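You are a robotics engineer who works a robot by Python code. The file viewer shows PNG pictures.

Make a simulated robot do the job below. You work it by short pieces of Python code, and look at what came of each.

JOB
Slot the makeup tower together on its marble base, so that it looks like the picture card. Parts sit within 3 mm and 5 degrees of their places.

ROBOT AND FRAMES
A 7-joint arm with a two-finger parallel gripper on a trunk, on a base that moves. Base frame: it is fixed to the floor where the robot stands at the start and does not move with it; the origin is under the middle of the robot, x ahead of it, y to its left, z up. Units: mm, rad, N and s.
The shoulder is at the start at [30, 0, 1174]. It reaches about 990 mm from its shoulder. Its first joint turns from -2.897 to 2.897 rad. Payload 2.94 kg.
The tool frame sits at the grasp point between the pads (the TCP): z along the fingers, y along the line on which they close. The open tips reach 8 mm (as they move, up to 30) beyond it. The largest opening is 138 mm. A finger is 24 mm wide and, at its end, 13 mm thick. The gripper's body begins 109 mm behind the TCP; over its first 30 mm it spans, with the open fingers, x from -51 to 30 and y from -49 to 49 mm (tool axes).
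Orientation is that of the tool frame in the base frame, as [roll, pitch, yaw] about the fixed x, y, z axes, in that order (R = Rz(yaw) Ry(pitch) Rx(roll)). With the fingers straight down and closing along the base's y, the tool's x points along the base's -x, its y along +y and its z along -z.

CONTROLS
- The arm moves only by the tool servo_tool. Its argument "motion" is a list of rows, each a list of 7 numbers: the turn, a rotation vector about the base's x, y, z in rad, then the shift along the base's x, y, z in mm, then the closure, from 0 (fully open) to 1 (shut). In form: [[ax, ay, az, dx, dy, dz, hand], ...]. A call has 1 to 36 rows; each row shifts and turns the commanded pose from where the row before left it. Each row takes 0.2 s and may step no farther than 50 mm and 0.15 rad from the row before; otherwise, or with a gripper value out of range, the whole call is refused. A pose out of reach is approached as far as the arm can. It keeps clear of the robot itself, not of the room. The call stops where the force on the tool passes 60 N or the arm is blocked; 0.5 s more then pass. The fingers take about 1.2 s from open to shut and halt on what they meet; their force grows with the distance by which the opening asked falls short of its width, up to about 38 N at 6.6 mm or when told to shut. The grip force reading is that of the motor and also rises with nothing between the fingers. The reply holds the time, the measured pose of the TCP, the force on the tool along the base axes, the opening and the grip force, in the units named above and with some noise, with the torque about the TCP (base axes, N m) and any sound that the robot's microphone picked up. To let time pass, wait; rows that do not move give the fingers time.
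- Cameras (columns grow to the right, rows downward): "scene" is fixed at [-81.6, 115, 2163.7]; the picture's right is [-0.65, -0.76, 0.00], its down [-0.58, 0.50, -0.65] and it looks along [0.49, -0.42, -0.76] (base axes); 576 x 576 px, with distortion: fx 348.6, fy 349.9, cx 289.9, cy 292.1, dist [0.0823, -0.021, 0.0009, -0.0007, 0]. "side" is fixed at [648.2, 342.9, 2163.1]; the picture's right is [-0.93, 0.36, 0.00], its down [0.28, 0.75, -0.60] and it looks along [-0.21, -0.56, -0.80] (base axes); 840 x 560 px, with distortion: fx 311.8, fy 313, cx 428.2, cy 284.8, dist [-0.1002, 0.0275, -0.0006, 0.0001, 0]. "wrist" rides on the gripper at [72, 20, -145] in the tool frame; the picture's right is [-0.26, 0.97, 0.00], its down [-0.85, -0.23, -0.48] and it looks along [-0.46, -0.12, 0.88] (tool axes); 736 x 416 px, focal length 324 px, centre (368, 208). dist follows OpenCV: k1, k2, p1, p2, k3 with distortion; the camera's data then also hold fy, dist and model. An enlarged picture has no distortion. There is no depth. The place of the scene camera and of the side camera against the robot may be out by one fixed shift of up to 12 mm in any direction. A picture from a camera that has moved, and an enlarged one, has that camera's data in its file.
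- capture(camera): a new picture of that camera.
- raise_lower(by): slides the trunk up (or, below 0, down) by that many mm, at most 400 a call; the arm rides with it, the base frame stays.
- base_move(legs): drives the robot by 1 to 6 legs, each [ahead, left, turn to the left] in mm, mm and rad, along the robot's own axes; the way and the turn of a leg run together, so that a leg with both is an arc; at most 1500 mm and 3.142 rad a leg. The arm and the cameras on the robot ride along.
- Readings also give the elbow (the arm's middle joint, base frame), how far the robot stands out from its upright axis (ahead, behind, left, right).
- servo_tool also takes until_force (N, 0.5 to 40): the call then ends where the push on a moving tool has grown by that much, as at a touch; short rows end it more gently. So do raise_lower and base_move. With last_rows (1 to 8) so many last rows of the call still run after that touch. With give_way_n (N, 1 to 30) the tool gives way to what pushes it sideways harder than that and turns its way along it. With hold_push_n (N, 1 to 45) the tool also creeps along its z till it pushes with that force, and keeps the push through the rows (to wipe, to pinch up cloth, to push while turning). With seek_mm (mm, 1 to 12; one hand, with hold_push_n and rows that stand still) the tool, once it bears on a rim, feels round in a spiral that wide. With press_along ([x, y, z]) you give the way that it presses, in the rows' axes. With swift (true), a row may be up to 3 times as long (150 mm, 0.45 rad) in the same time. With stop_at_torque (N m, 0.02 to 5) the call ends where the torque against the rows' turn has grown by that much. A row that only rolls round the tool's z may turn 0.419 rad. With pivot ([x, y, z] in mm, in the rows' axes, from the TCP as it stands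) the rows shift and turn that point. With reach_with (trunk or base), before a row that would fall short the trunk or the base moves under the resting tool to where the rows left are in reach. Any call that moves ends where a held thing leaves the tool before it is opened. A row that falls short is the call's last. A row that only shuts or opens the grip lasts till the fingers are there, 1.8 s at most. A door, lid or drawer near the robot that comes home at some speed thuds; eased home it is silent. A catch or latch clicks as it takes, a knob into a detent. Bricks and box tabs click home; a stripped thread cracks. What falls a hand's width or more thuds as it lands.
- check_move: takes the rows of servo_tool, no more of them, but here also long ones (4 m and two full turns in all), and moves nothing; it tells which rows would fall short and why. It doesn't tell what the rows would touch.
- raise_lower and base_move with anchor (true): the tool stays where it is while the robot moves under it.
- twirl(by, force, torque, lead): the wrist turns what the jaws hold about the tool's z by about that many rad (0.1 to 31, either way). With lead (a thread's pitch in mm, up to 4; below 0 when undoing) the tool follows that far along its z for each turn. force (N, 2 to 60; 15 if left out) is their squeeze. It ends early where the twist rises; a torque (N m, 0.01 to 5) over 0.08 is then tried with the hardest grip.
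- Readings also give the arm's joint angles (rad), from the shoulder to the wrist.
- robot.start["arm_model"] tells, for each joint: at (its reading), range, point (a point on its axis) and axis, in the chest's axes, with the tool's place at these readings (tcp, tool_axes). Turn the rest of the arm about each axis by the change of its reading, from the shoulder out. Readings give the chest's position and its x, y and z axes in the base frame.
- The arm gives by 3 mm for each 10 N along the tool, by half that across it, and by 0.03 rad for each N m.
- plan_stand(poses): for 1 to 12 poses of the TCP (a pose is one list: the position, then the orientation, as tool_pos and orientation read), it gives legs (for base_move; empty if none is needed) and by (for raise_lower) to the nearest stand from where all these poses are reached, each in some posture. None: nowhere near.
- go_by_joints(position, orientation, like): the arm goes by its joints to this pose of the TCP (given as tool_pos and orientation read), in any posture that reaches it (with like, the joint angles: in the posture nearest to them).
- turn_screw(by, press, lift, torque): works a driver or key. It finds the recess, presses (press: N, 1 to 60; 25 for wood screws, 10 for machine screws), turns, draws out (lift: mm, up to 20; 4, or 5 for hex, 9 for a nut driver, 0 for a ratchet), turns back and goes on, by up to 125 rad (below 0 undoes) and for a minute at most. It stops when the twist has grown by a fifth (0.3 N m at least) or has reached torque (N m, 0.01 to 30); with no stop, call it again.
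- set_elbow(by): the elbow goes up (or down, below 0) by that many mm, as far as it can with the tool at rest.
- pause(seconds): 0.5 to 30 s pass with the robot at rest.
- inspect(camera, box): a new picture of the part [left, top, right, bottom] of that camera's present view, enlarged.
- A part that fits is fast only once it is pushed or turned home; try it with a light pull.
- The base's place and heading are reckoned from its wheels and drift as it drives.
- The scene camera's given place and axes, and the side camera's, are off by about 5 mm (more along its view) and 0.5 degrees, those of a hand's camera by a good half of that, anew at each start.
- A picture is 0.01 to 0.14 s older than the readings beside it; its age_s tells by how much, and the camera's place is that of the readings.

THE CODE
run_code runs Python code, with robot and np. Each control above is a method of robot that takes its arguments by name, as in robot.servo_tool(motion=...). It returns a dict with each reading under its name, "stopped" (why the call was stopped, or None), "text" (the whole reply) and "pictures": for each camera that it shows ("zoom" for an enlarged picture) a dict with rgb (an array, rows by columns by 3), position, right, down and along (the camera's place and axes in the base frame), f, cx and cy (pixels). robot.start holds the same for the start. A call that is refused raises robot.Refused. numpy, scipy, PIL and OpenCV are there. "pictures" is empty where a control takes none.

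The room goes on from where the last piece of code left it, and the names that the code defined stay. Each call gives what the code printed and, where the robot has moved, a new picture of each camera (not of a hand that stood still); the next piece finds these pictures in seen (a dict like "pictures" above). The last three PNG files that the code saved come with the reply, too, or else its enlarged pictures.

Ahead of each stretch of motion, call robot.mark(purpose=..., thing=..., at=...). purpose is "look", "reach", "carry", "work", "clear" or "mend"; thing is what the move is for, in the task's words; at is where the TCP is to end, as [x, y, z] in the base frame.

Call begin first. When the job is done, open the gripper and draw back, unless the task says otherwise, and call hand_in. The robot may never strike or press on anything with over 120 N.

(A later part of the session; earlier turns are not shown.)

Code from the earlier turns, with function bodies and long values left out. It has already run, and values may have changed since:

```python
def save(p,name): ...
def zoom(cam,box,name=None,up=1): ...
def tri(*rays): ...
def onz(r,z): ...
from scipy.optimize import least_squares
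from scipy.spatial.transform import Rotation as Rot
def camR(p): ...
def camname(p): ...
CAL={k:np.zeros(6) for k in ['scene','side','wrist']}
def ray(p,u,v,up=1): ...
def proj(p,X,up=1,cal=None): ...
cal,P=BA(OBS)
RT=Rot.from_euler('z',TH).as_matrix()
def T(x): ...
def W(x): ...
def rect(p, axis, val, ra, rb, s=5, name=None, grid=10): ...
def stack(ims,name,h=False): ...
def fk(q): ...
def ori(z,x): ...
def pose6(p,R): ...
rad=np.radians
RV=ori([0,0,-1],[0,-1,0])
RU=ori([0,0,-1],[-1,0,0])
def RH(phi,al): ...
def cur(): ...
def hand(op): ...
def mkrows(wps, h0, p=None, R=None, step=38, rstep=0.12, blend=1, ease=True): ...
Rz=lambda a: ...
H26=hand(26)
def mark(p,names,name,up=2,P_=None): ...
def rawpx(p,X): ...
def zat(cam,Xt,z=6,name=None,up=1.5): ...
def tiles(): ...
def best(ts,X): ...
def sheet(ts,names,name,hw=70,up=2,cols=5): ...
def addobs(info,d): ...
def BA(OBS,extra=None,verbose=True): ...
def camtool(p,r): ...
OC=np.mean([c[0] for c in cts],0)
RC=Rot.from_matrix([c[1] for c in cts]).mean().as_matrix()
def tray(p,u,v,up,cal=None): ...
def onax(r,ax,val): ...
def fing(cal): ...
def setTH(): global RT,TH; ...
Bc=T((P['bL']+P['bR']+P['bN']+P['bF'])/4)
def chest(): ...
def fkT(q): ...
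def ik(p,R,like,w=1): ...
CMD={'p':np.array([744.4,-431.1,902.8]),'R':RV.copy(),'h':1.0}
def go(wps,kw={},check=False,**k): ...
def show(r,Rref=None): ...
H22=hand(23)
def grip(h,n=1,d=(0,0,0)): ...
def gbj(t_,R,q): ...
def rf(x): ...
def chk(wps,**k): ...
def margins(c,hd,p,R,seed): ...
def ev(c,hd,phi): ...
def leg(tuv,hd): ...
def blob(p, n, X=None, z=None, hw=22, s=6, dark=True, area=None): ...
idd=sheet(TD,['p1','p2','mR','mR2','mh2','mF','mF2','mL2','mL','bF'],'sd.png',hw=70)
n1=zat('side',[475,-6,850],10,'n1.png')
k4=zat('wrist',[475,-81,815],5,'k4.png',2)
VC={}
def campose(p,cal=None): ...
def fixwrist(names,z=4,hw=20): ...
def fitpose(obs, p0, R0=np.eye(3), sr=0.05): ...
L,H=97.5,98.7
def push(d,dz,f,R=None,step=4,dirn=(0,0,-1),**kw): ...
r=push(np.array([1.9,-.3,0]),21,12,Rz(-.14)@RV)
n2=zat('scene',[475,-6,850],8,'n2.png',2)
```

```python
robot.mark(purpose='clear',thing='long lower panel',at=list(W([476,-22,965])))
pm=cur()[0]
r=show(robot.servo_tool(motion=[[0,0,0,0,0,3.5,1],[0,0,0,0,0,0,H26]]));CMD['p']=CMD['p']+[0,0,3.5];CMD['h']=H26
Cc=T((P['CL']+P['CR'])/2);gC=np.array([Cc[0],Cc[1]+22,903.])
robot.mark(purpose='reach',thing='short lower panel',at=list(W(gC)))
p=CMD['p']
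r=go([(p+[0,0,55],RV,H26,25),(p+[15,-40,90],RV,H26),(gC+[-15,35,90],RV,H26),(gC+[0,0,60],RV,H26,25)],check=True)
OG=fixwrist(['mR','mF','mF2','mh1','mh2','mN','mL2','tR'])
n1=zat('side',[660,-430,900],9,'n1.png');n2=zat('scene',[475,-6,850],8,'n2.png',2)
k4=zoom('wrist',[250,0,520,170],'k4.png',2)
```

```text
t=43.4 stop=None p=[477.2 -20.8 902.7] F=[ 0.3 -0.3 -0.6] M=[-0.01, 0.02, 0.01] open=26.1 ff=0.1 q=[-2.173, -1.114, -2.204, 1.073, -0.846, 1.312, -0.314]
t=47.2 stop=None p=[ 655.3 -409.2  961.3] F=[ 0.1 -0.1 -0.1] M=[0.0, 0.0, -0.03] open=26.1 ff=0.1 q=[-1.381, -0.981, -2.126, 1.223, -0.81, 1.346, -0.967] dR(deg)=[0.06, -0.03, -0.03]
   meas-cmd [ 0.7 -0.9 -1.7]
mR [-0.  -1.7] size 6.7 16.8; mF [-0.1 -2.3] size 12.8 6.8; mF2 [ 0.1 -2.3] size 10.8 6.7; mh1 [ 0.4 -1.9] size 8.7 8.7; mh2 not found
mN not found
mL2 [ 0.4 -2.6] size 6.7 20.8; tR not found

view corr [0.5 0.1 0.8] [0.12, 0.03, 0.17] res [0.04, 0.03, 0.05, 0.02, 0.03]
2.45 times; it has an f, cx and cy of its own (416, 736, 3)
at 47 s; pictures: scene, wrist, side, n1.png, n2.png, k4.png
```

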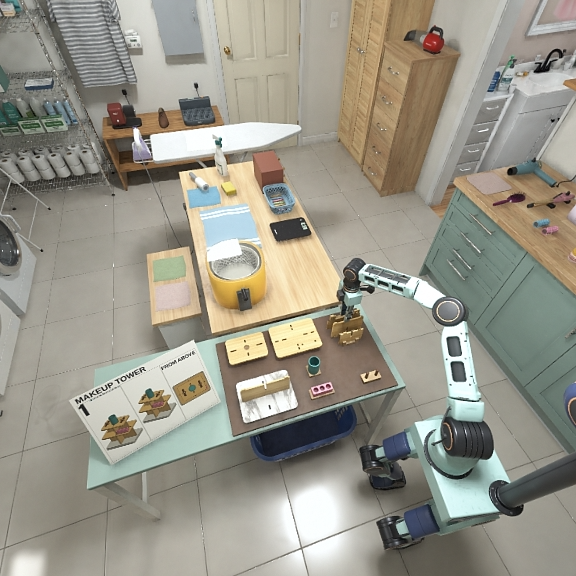

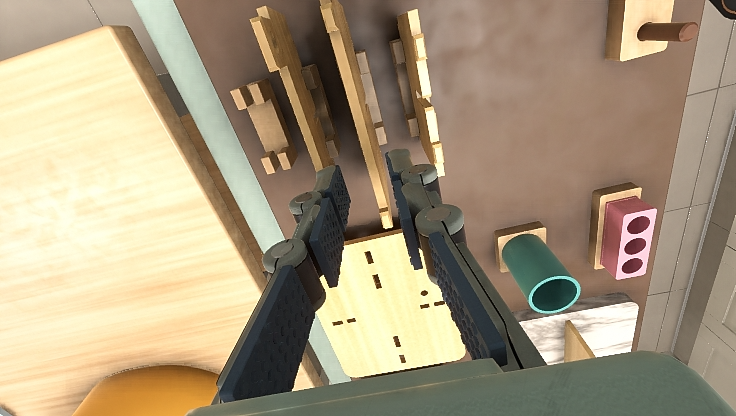

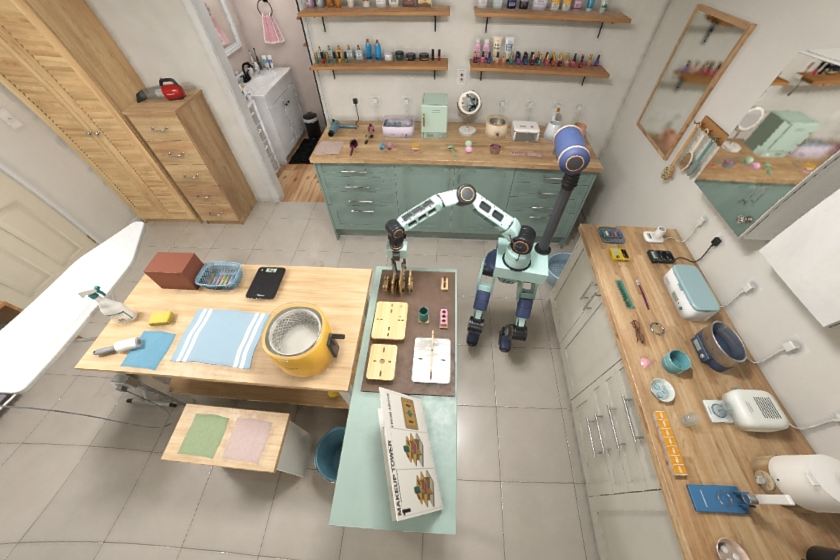

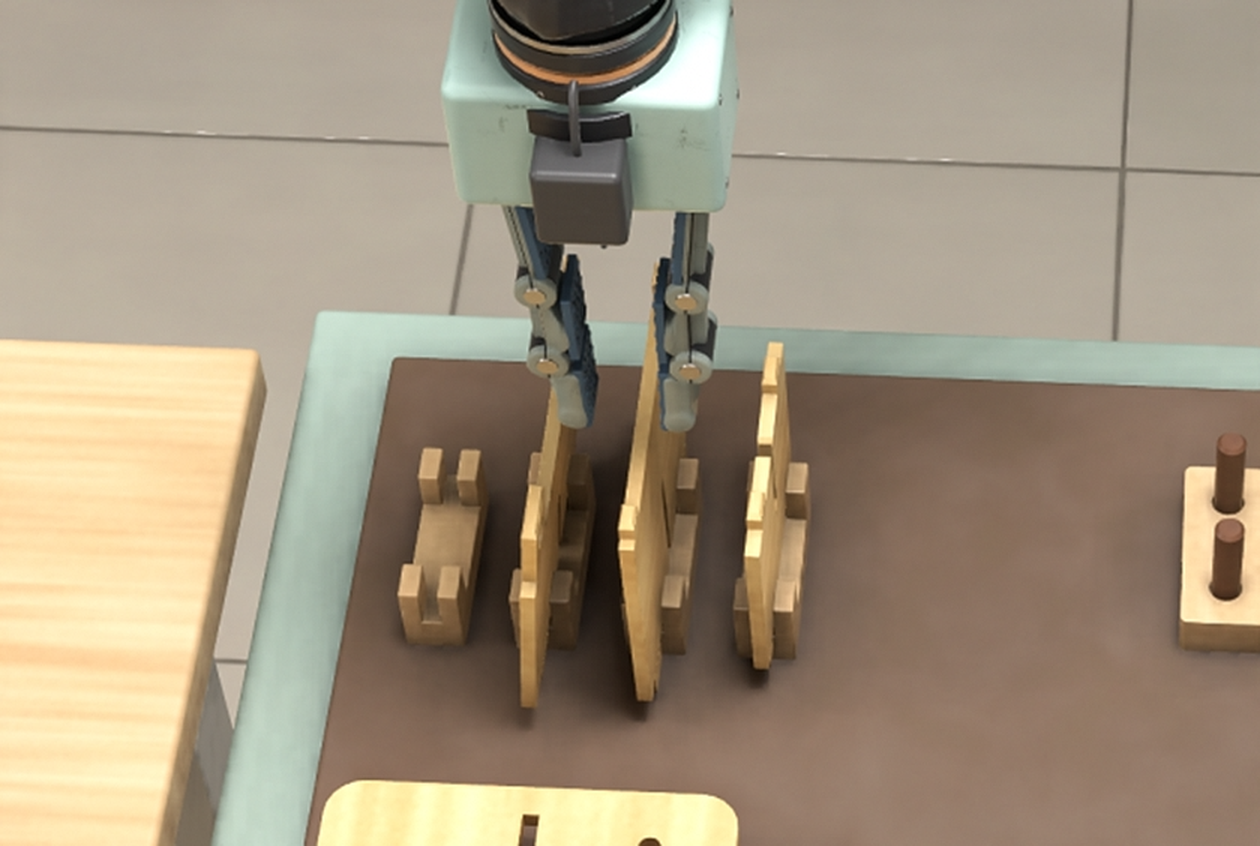

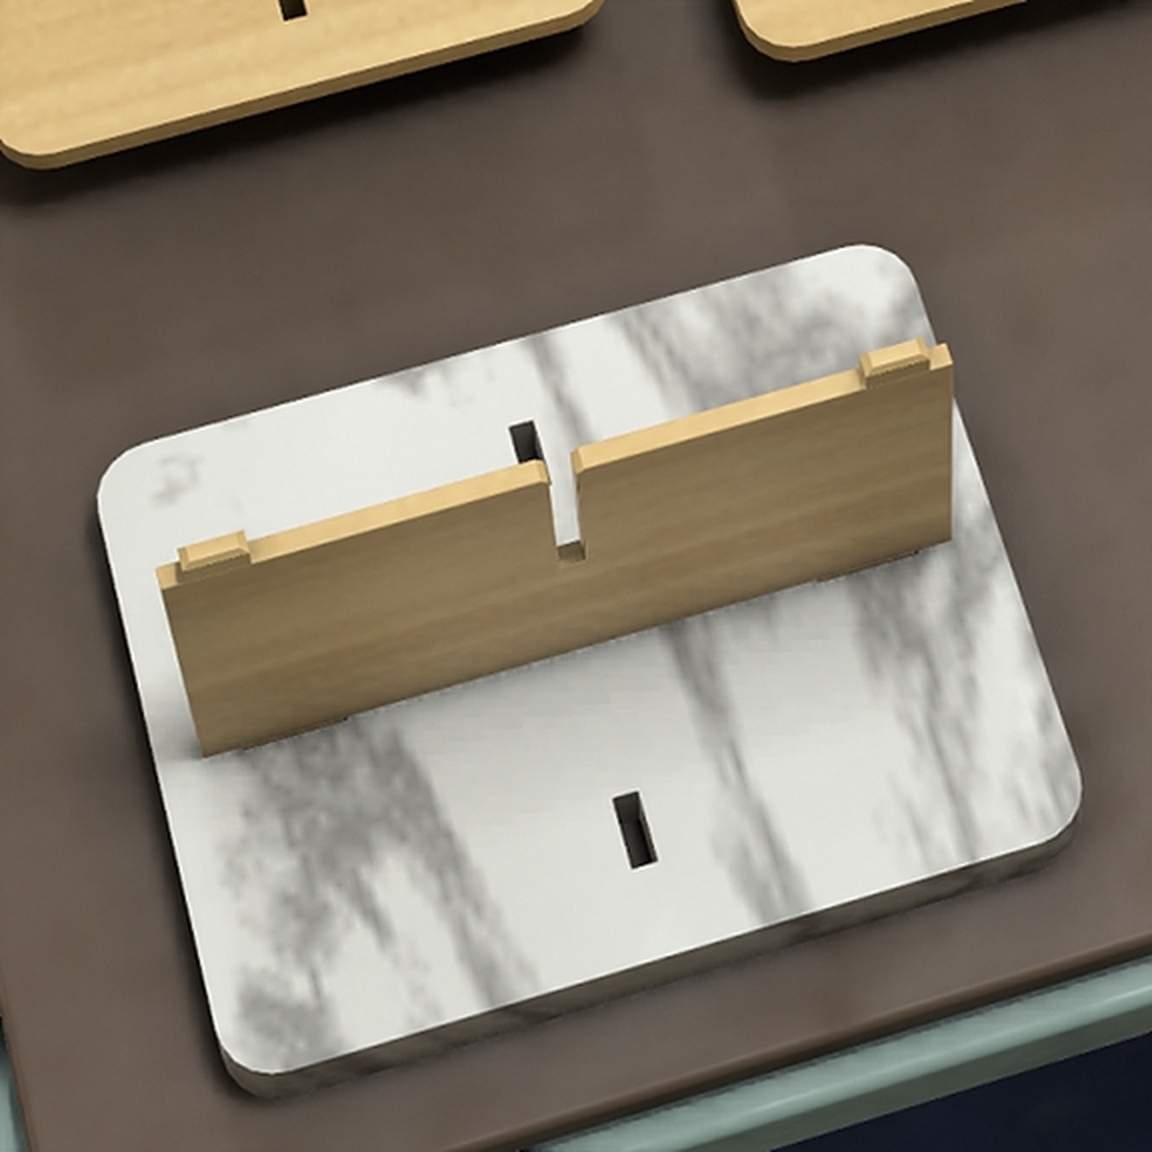

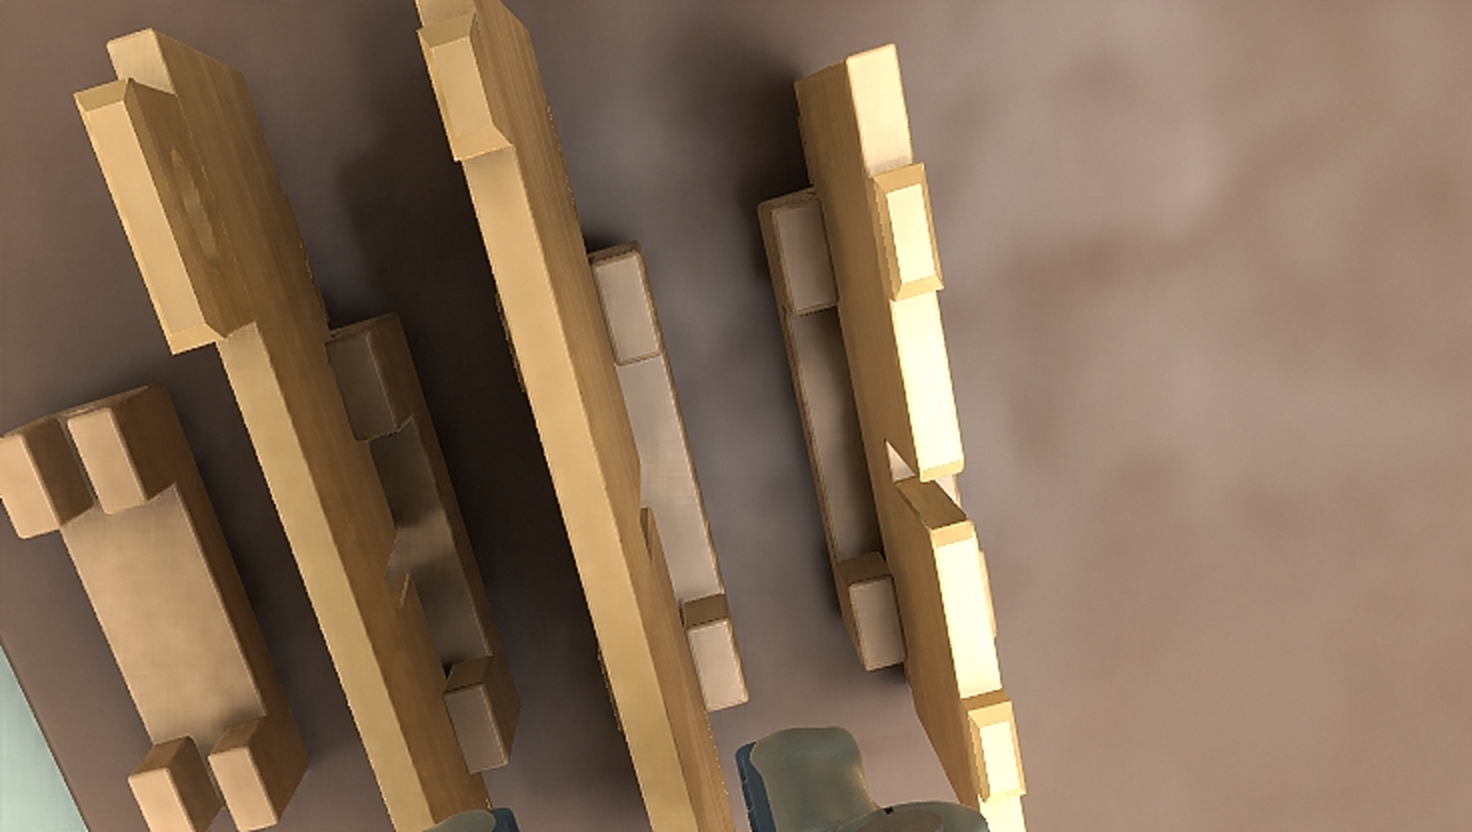

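```python
def tcp_cam(p):
    o,R=campose(p);c=CAL['wrist'];Rt=R@(RC@Rot.from_rotvec(c[3:]).as_matrix()).T
    return T(o-Rt@(OC+RC@c[:3])),RT.T@Rt
print('tcp by camera',tcp_cam(k4)[0],'CR',T(onz(ray(k4,461,88,2),918.5)),'BR',T(onz(ray(k4,147,217,2),916)),'D',T(onz(ray(k4,912,234,2),893.5)),T(onz(ray(k4,998,754,2),893.5)))
pa,Ra=fitpose([([-3,L,H],n2,163,589,2),([-3,-L,H],n2,952,365,2),([-3,L,0],n2,203,758,2),([-3,-L,0],n2,951,540,2)],Bc)
r=go([(gC,RV,H22,20)])
r=grip(1.0,2);gC_p,gC_R=cur()
k1=zoom('wrist',[280,0,460,210])
robot.mark(purpose='carry',thing='short lower panel',at=list(W([Bc[0]+22,Bc[1],905])))
p=CMD['p']
if r['opening']>4:
    r=go([(p+[0,0,30],RV,1,12),(p+[0,0,135],RV,1,25)])
k2=zoom('wrist',[280,0,460,210])
stack([mark(k1,[],None,1.5),mark(k2,[],None,1.5)],'k.png')
```

```text
tcp by camera [ 657.  -408.9  961.7] CR [ 655.  -492.   918.5] BR [ 691.4 -489.4  916. ] D [ 609.5 -465.   893.5] [ 609.7 -397.4  893.5]
pos [474.81, -5.85, 814.7] rot deg [0.25, 0.07, 0.05] res [0.4, 0.4, 0.4, 0.5]
t=48.5 stop=None p=[ 657.8 -409.9  901.9] F=[-0.  -0.2  1.3] M=[-0.01, 0.02, -0.02] open=22.7 ff=0.0 q=[-1.393, -1.042, -2.189, 1.276, -0.843, 1.234, -0.942] dR(deg)=[-0.06, -0.03, 0.08]
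   meas-cmd [ 3.3 -1.5 -1.1]
t=49.6 stop=None p=[ 657.3 -410.   901.7] F=[-2.7 -0.4  0. ] M=[-0.0, 0.16, -0.03] open=5.8 ff=37.0 q=[-1.393, -1.044, -2.189, 1.271, -0.841, 1.239, -0.944] dR(deg)=[-0.06, 0.21, -0.15]
   mean force : [-1.13, 0.18, -0.01]
1.98 times; it has an f, cx and cy of its own (416, 736, 3)
t=51.7 stop=None p=[ 654.5 -406.7 1036.5] F=[-0.3  0.5 -0.3] M=[-0.01, -0.02, -0.03] open=5.8 ff=37.0 q=[-1.405, -0.913, -2.082, 1.107, -0.764, 1.499, -1.007] dR(deg)=[-0.06, 0.03, 0.08]
   meas-cmd [-0.   1.6 -1.5]
1.98 times; it has an f, cx and cy of its own (416, 736, 3)
at 52 s; pictures: scene, wrist, side, k.png
```

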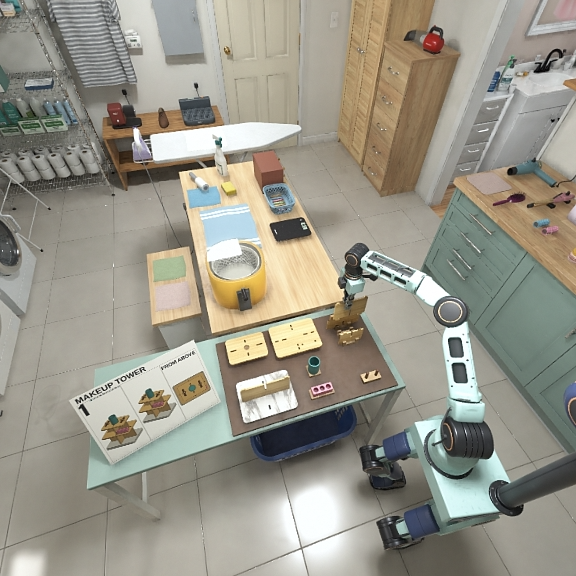

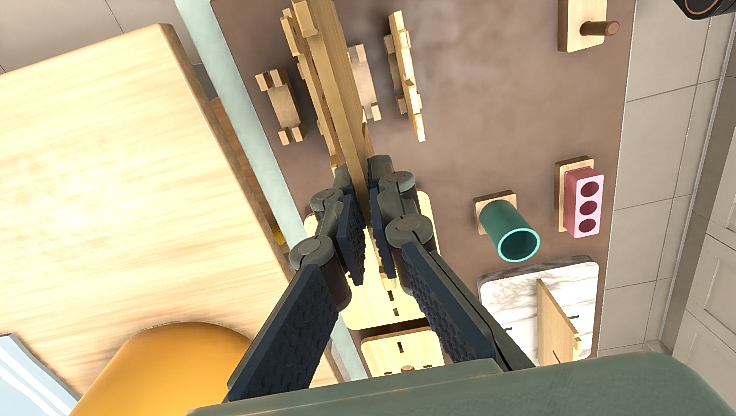

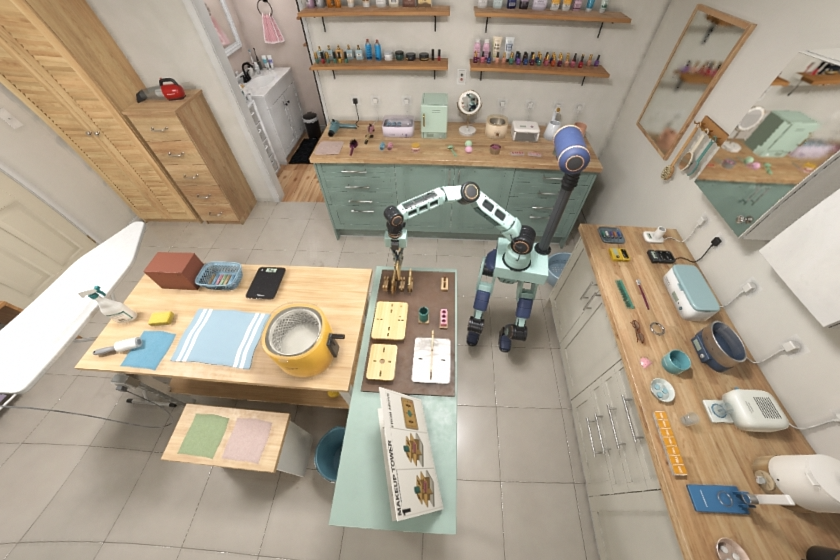

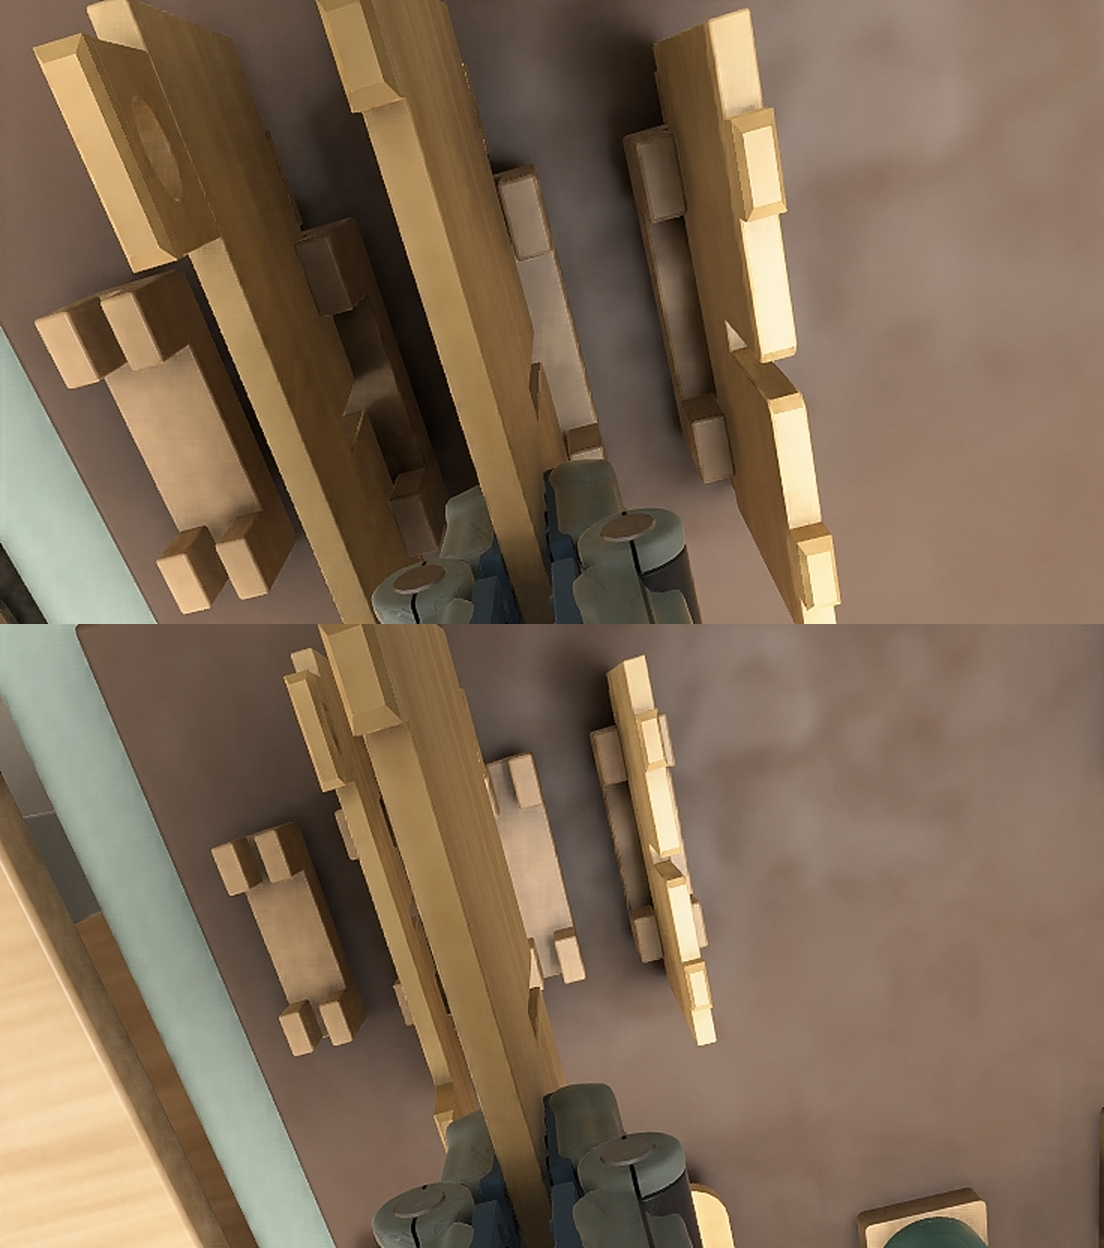

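```python
r=go([([500,-30,1042],RU,1),([497.5,-6,1038],RU,1,20),([497.5,-6,1011],RU,1,14)],check=True,step=30)
OH=fixwrist(['bL','bR','bN','bF','tR','tL','tN','mL','mL2'])
n1=zat('side',[475,-6,920],10,'n1.png');n2=zat('scene',[475,-6,920],8,'n2.png',2)
k4=zoom('wrist',[280,0,460,170],'k4.png',2);print(tcp_cam(k4)[0])
```

```text
t=55.8 stop=None p=[ 498.9   -5.5 1008.9] F=[ 0.  -0.8 -1.3] M=[0.02, -0.04, -0.04] open=5.8 ff=36.8 q=[-2.288, -1.089, -2.182, 0.712, -0.813, 1.588, 1.112] dR(deg)=[-0.03, -0.17, 0.23]
   meas-cmd [ 1.4  0.5 -2.1]
bL not found
bR not found
bN [-2.3  1.5] size 19.0 6.8; bF [-2.5  1.3] size 19.0 6.7; tR not found
tL [-2.9  0.5] size 6.8 26.8; tN not found
mL not found
mL2 not found

view corr [ 1.2 -1.   0.3] [-0.08, -0.17, 0.15] res [0.02, 0.03, 0.01]
2.45 times; it has an f, cx and cy of its own (416, 736, 3)
[ 499.7   -7.5 1010. ]
at 56 s; pictures: scene, wrist, side, n1.png, n2.png, k4.png
```

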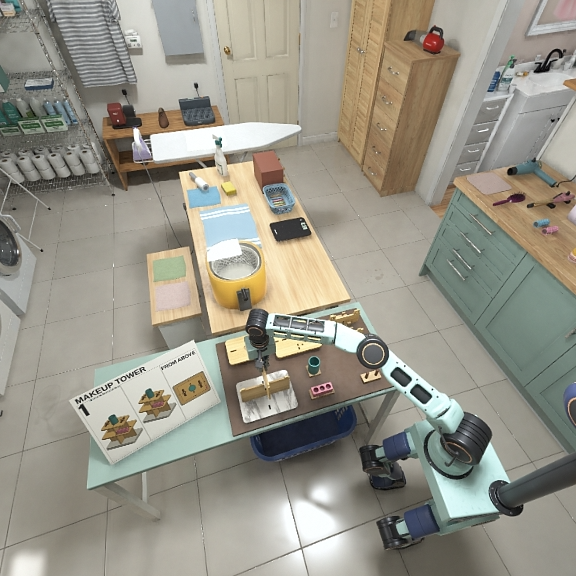

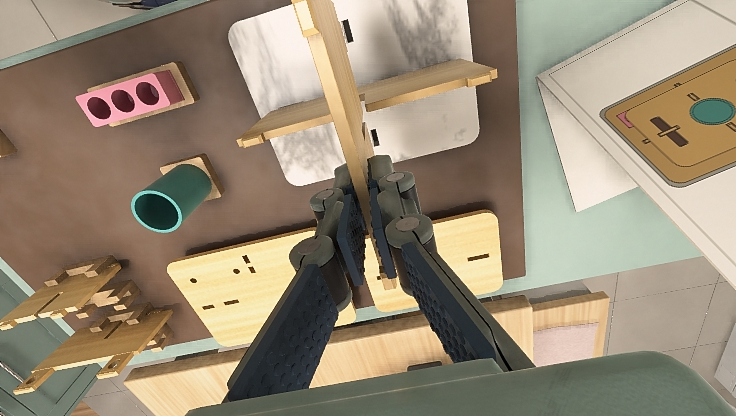

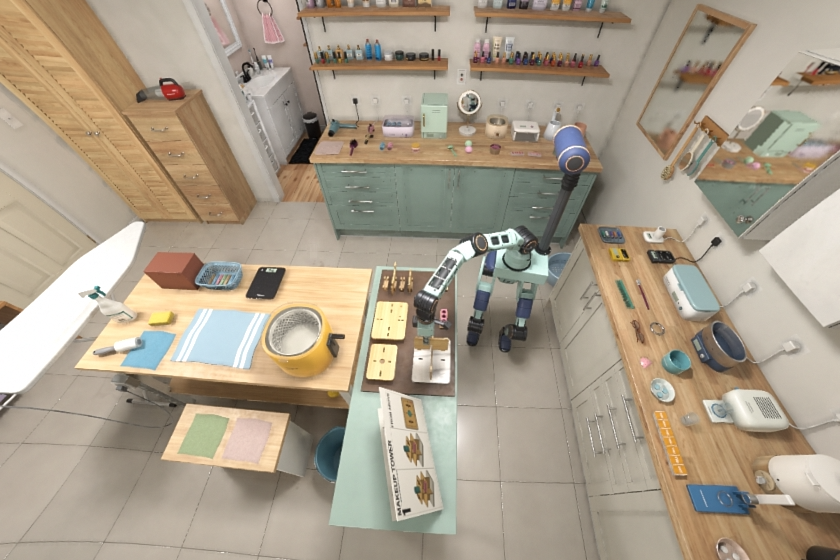

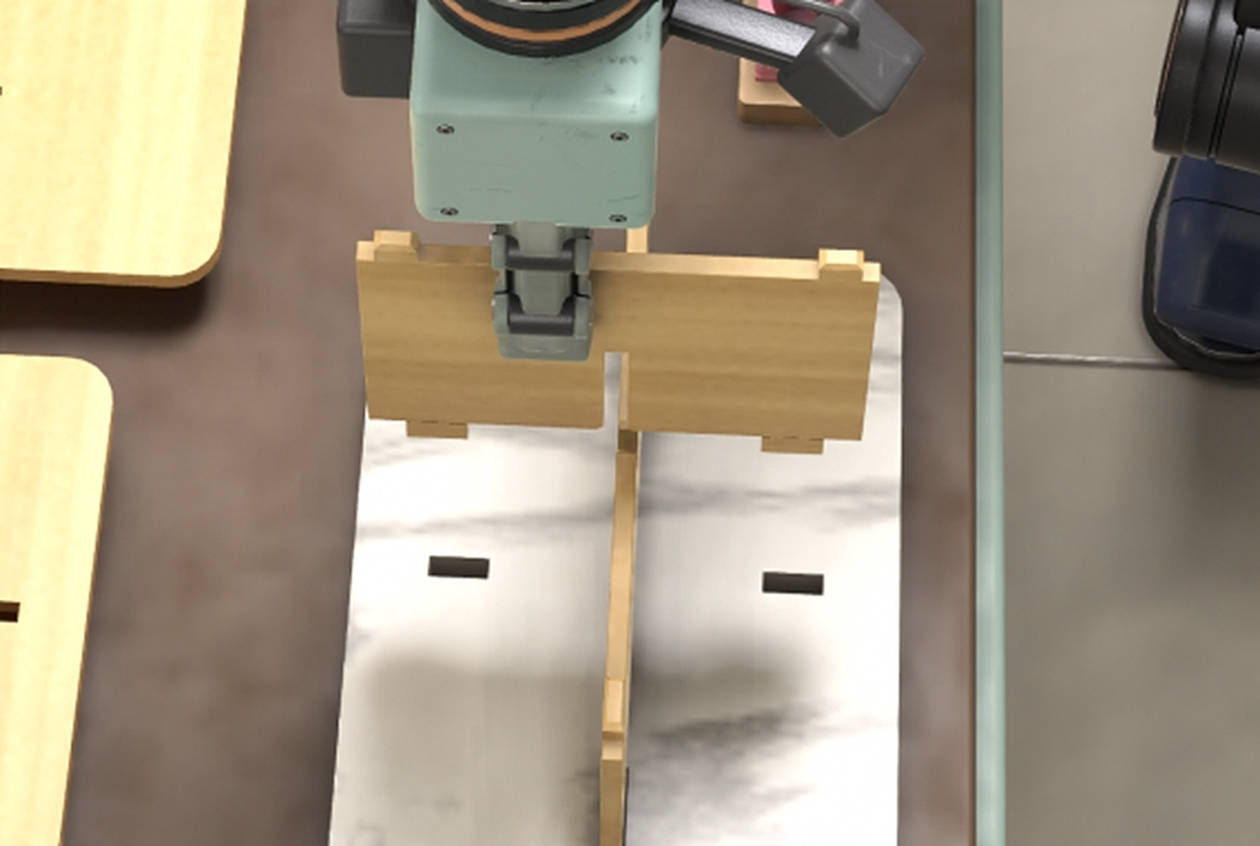

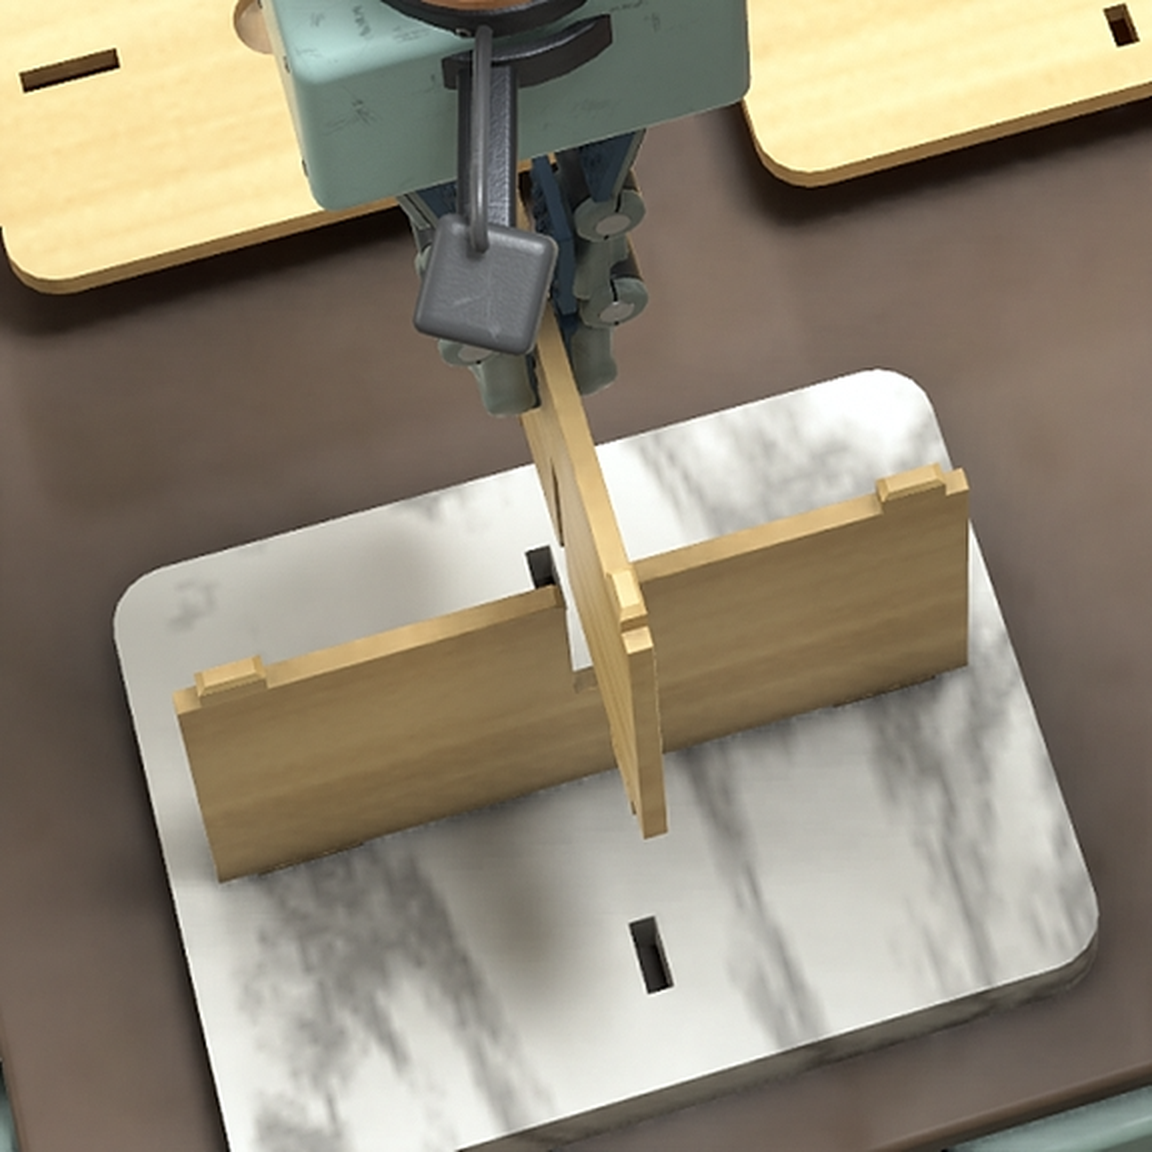

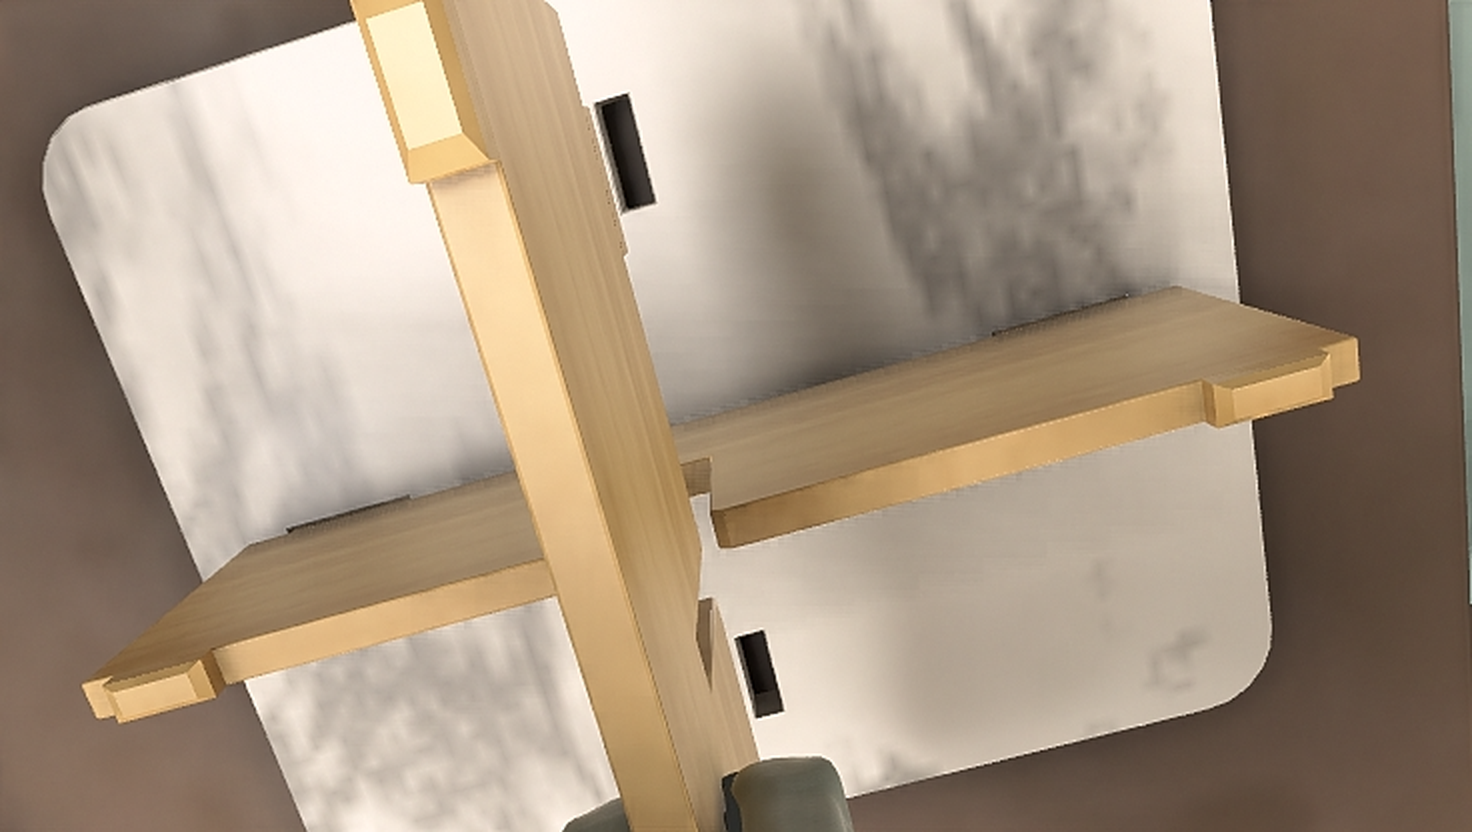

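```python
LC=71.8
oc=[([LC,3,H],n1,357,259,1.5),([-LC,3,H],n1,879,282,1.5),([LC,3,0],n1,369,419,1.5),([-LC,3,0],n1,861,440,1.5),([0,3,49.5],n1,617,352,1.5),
([-LC,3,H],n2,626,655,2),([-LC,-3,H],n2,652,648,2),([-LC,3,0],n2,643,838,2),([-LC,-3,0],n2,666,832,2),([-61,0,H+7.5],n2,626,590,2),([0,0,H],n2,563,394,2)]
pcC,RcC=fitpose(oc[:-1],Bc+[0,0,105])
pcC,RcC=fitpose(oc[:-1]+[([-61,0,H+7.5],k4,415,76,2),([-LC,3,0],k4,558,11,2),([4.5,3,0],k4,714,598,2)],Bc+[0,0,105])
oa=[([-3,L,H],n2,179,714,2),([-3,-L,H],n2,968,490,2),([-3,L,0],n2,219,882,2),([-3,-L,0],n2,967,665,2),([0,84,H+7.5],n1,615,704,1.5),([0,4.7,H],n1,626.5,454,1.5),([0,L,H],n1,612,757,1.5)]
pa,Ra=fitpose(oa,Bc);print('A top',pa+Ra@[0,0,H])
pa,Ra=fitpose(oa+[([-3,L,H],k4,1356,338,2),([-3,-L,H],k4,82,684,2),([-3,L,0],k4,1178,287,2),([-3,-L,0],k4,248,545,2)],Bc);print('A top',pa+Ra@[0,0,H])
```

```text
pos [479.05, -7.31, 920.75] rot deg [0.48, -0.15, 0.26] res [0.7, 0.9, 0.4, 0.6, 0.9, 0.1, 0.6, 1.2, 0.7, 1.5]
pos [478.9, -7.21, 921.08] rot deg [0.42, -0.21, 0.3] res [0.3, 1.6, 0.3, 1.1, 0.2, 0.7, 0.1, 1.4, 0.6, 2.1, 2.2, 0.7, 7.0]
pos [475.56, -5.84, 813.36] rot deg [0.18, -0.06, 0.01] res [0.7, 0.4, 0.6, 0.7, 2.1, 1.9, 1.3]
A top [475.5  -6.2 912.1]
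pos [475.36, -5.87, 814.09] rot deg [0.02, -0.09, -0.04] res [1.4, 0.7, 0.7, 0.7, 1.8, 2.2, 1.5, 1.0, 0.6, 0.5, 0.3]
A top [475.2  -5.9 912.8]
at 56 s; pictures: none, as the robot has not moved
```

```python
ph=cur()[0];d=np.array([-3.8,1.7,0]);want=ph+d
r=push(d,30,4,Rot.from_rotvec(rad([-.35,.1,-.28])).as_matrix()@RU);print('want',want,'err',cur()[0]-want)
n1=zat('side',[475,-6,900],10,'n1.png');n2=zat('scene',[475,-6,900],8,'n2.png',2)
```

```text
t=58.0 stop=None p=[494.4  -3.5 978.3] F=[ 0.6  0.1 -0.6] M=[-0.01, -0.02, -0.03] open=5.8 ff=36.8 q=[-2.276, -1.112, -2.187, 0.777, -0.826, 1.532, 1.154] dR(deg)=[-0.14, -0.04, -0.0]
  moved [ -4.5   2.  -30.6]
want [ 495.1   -3.8 1008.9] err [ -0.7   0.3 -30.6]
at 58 s; pictures: scene, wrist, side, n1.png, n2.png
```

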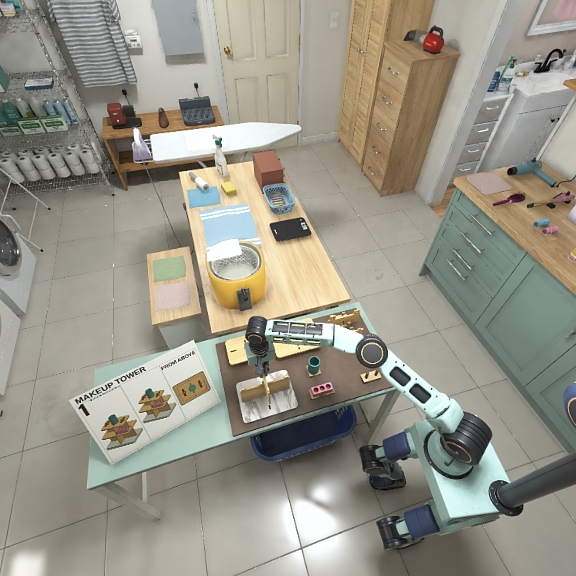

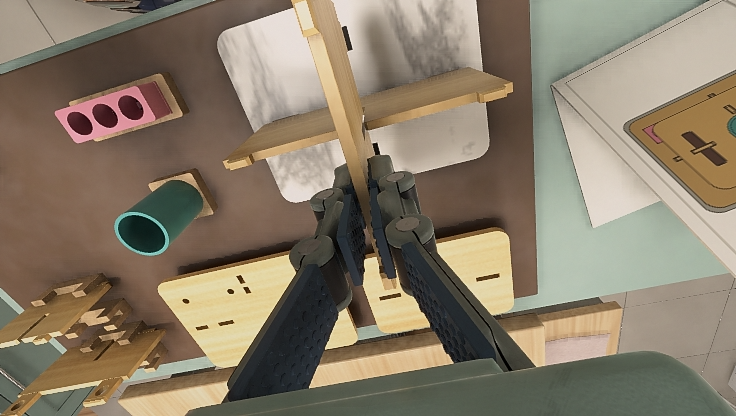

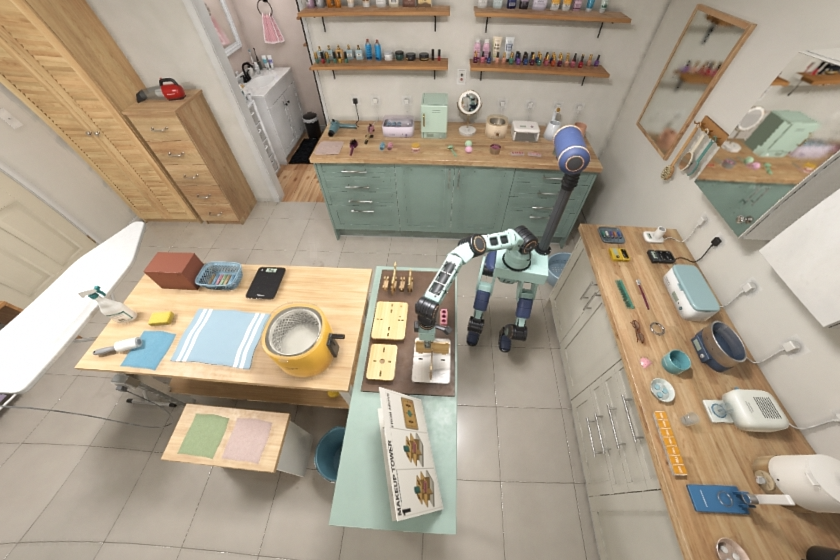

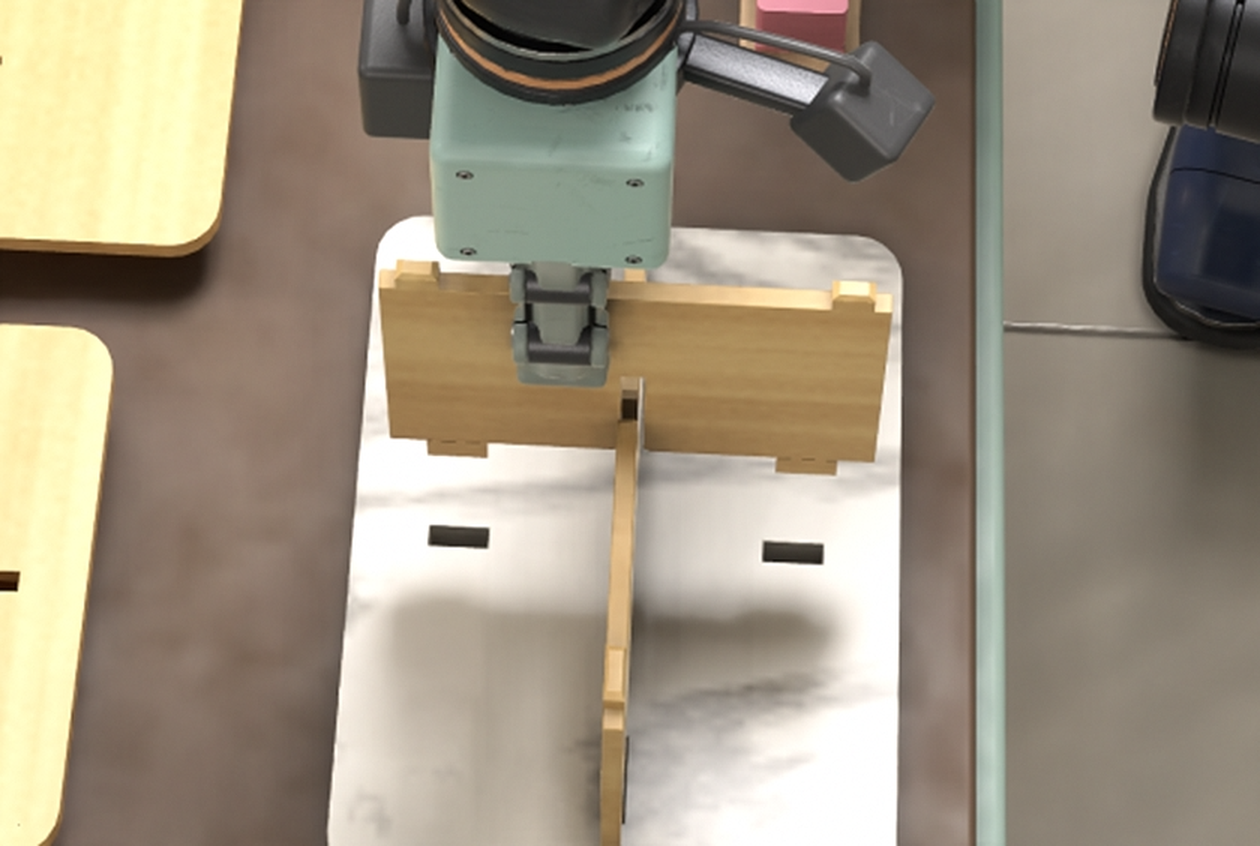

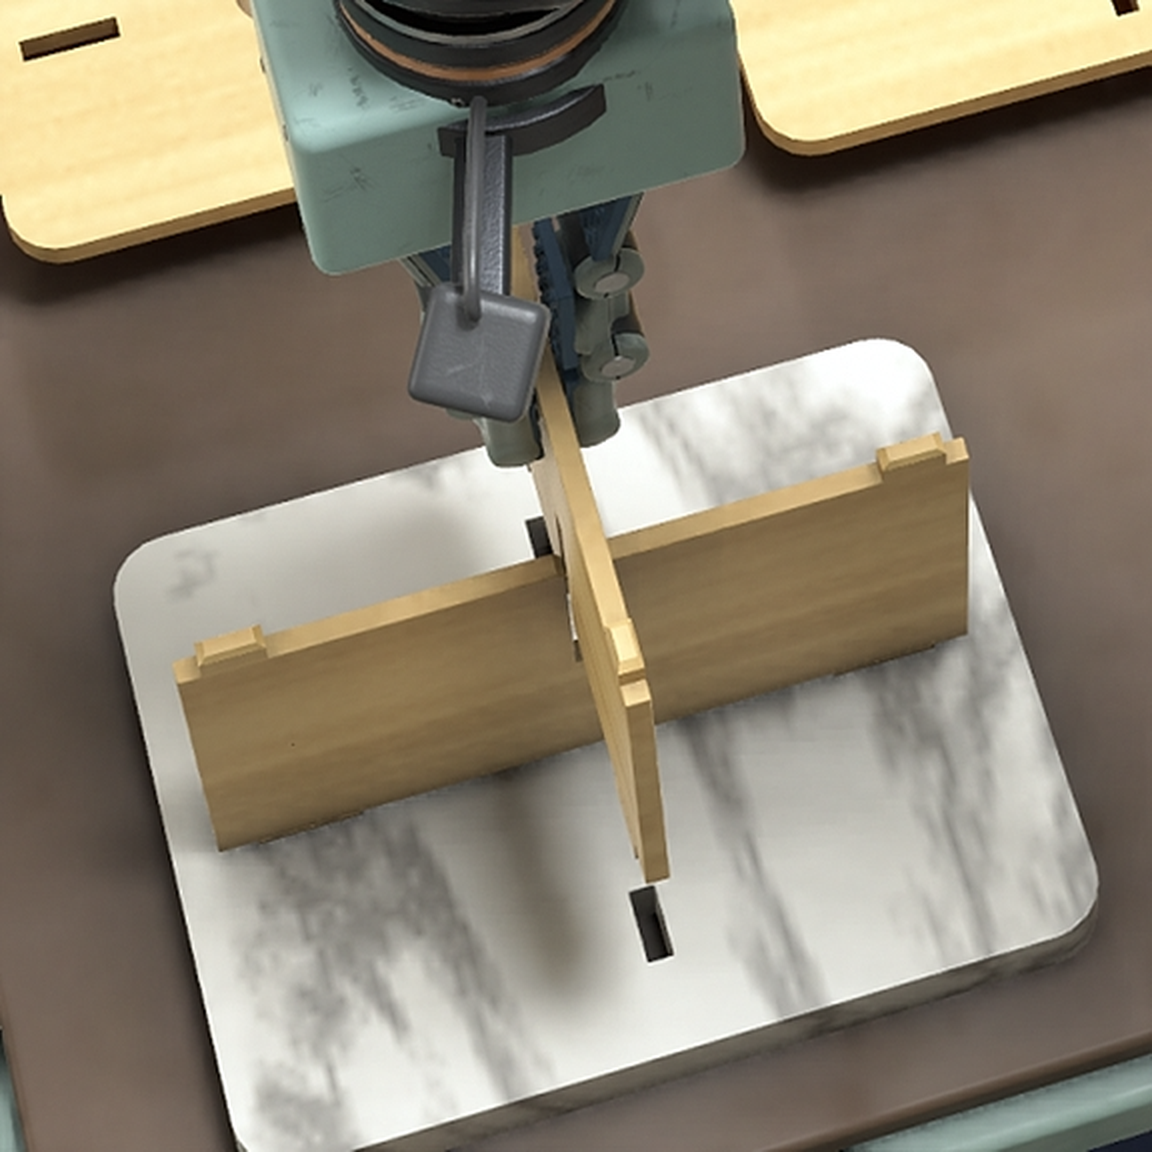

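```python
r=push(np.zeros(3),82,12,step=5,dirn=(0.004,-0.003,-1))
n1=zat('side',[475,-6,880],10,'n1.png');n2=zat('scene',[475,-6,880],8,'n2.png',2)
```

```text
t=61.7 stop=None p=[496.2  -5.3 902.7] F=[ 2.5 -0.8  7.6] M=[-0.04, 0.12, 0.08] open=5.8 ff=36.7 q=[-2.239, -1.185, -2.204, 0.894, -0.867, 1.384, 1.203] dR(deg)=[0.09, -0.04, -0.18]
  moved [  1.7  -1.8 -75.6]
at 62 s; pictures: scene, wrist, side, n1.png, n2.png
```

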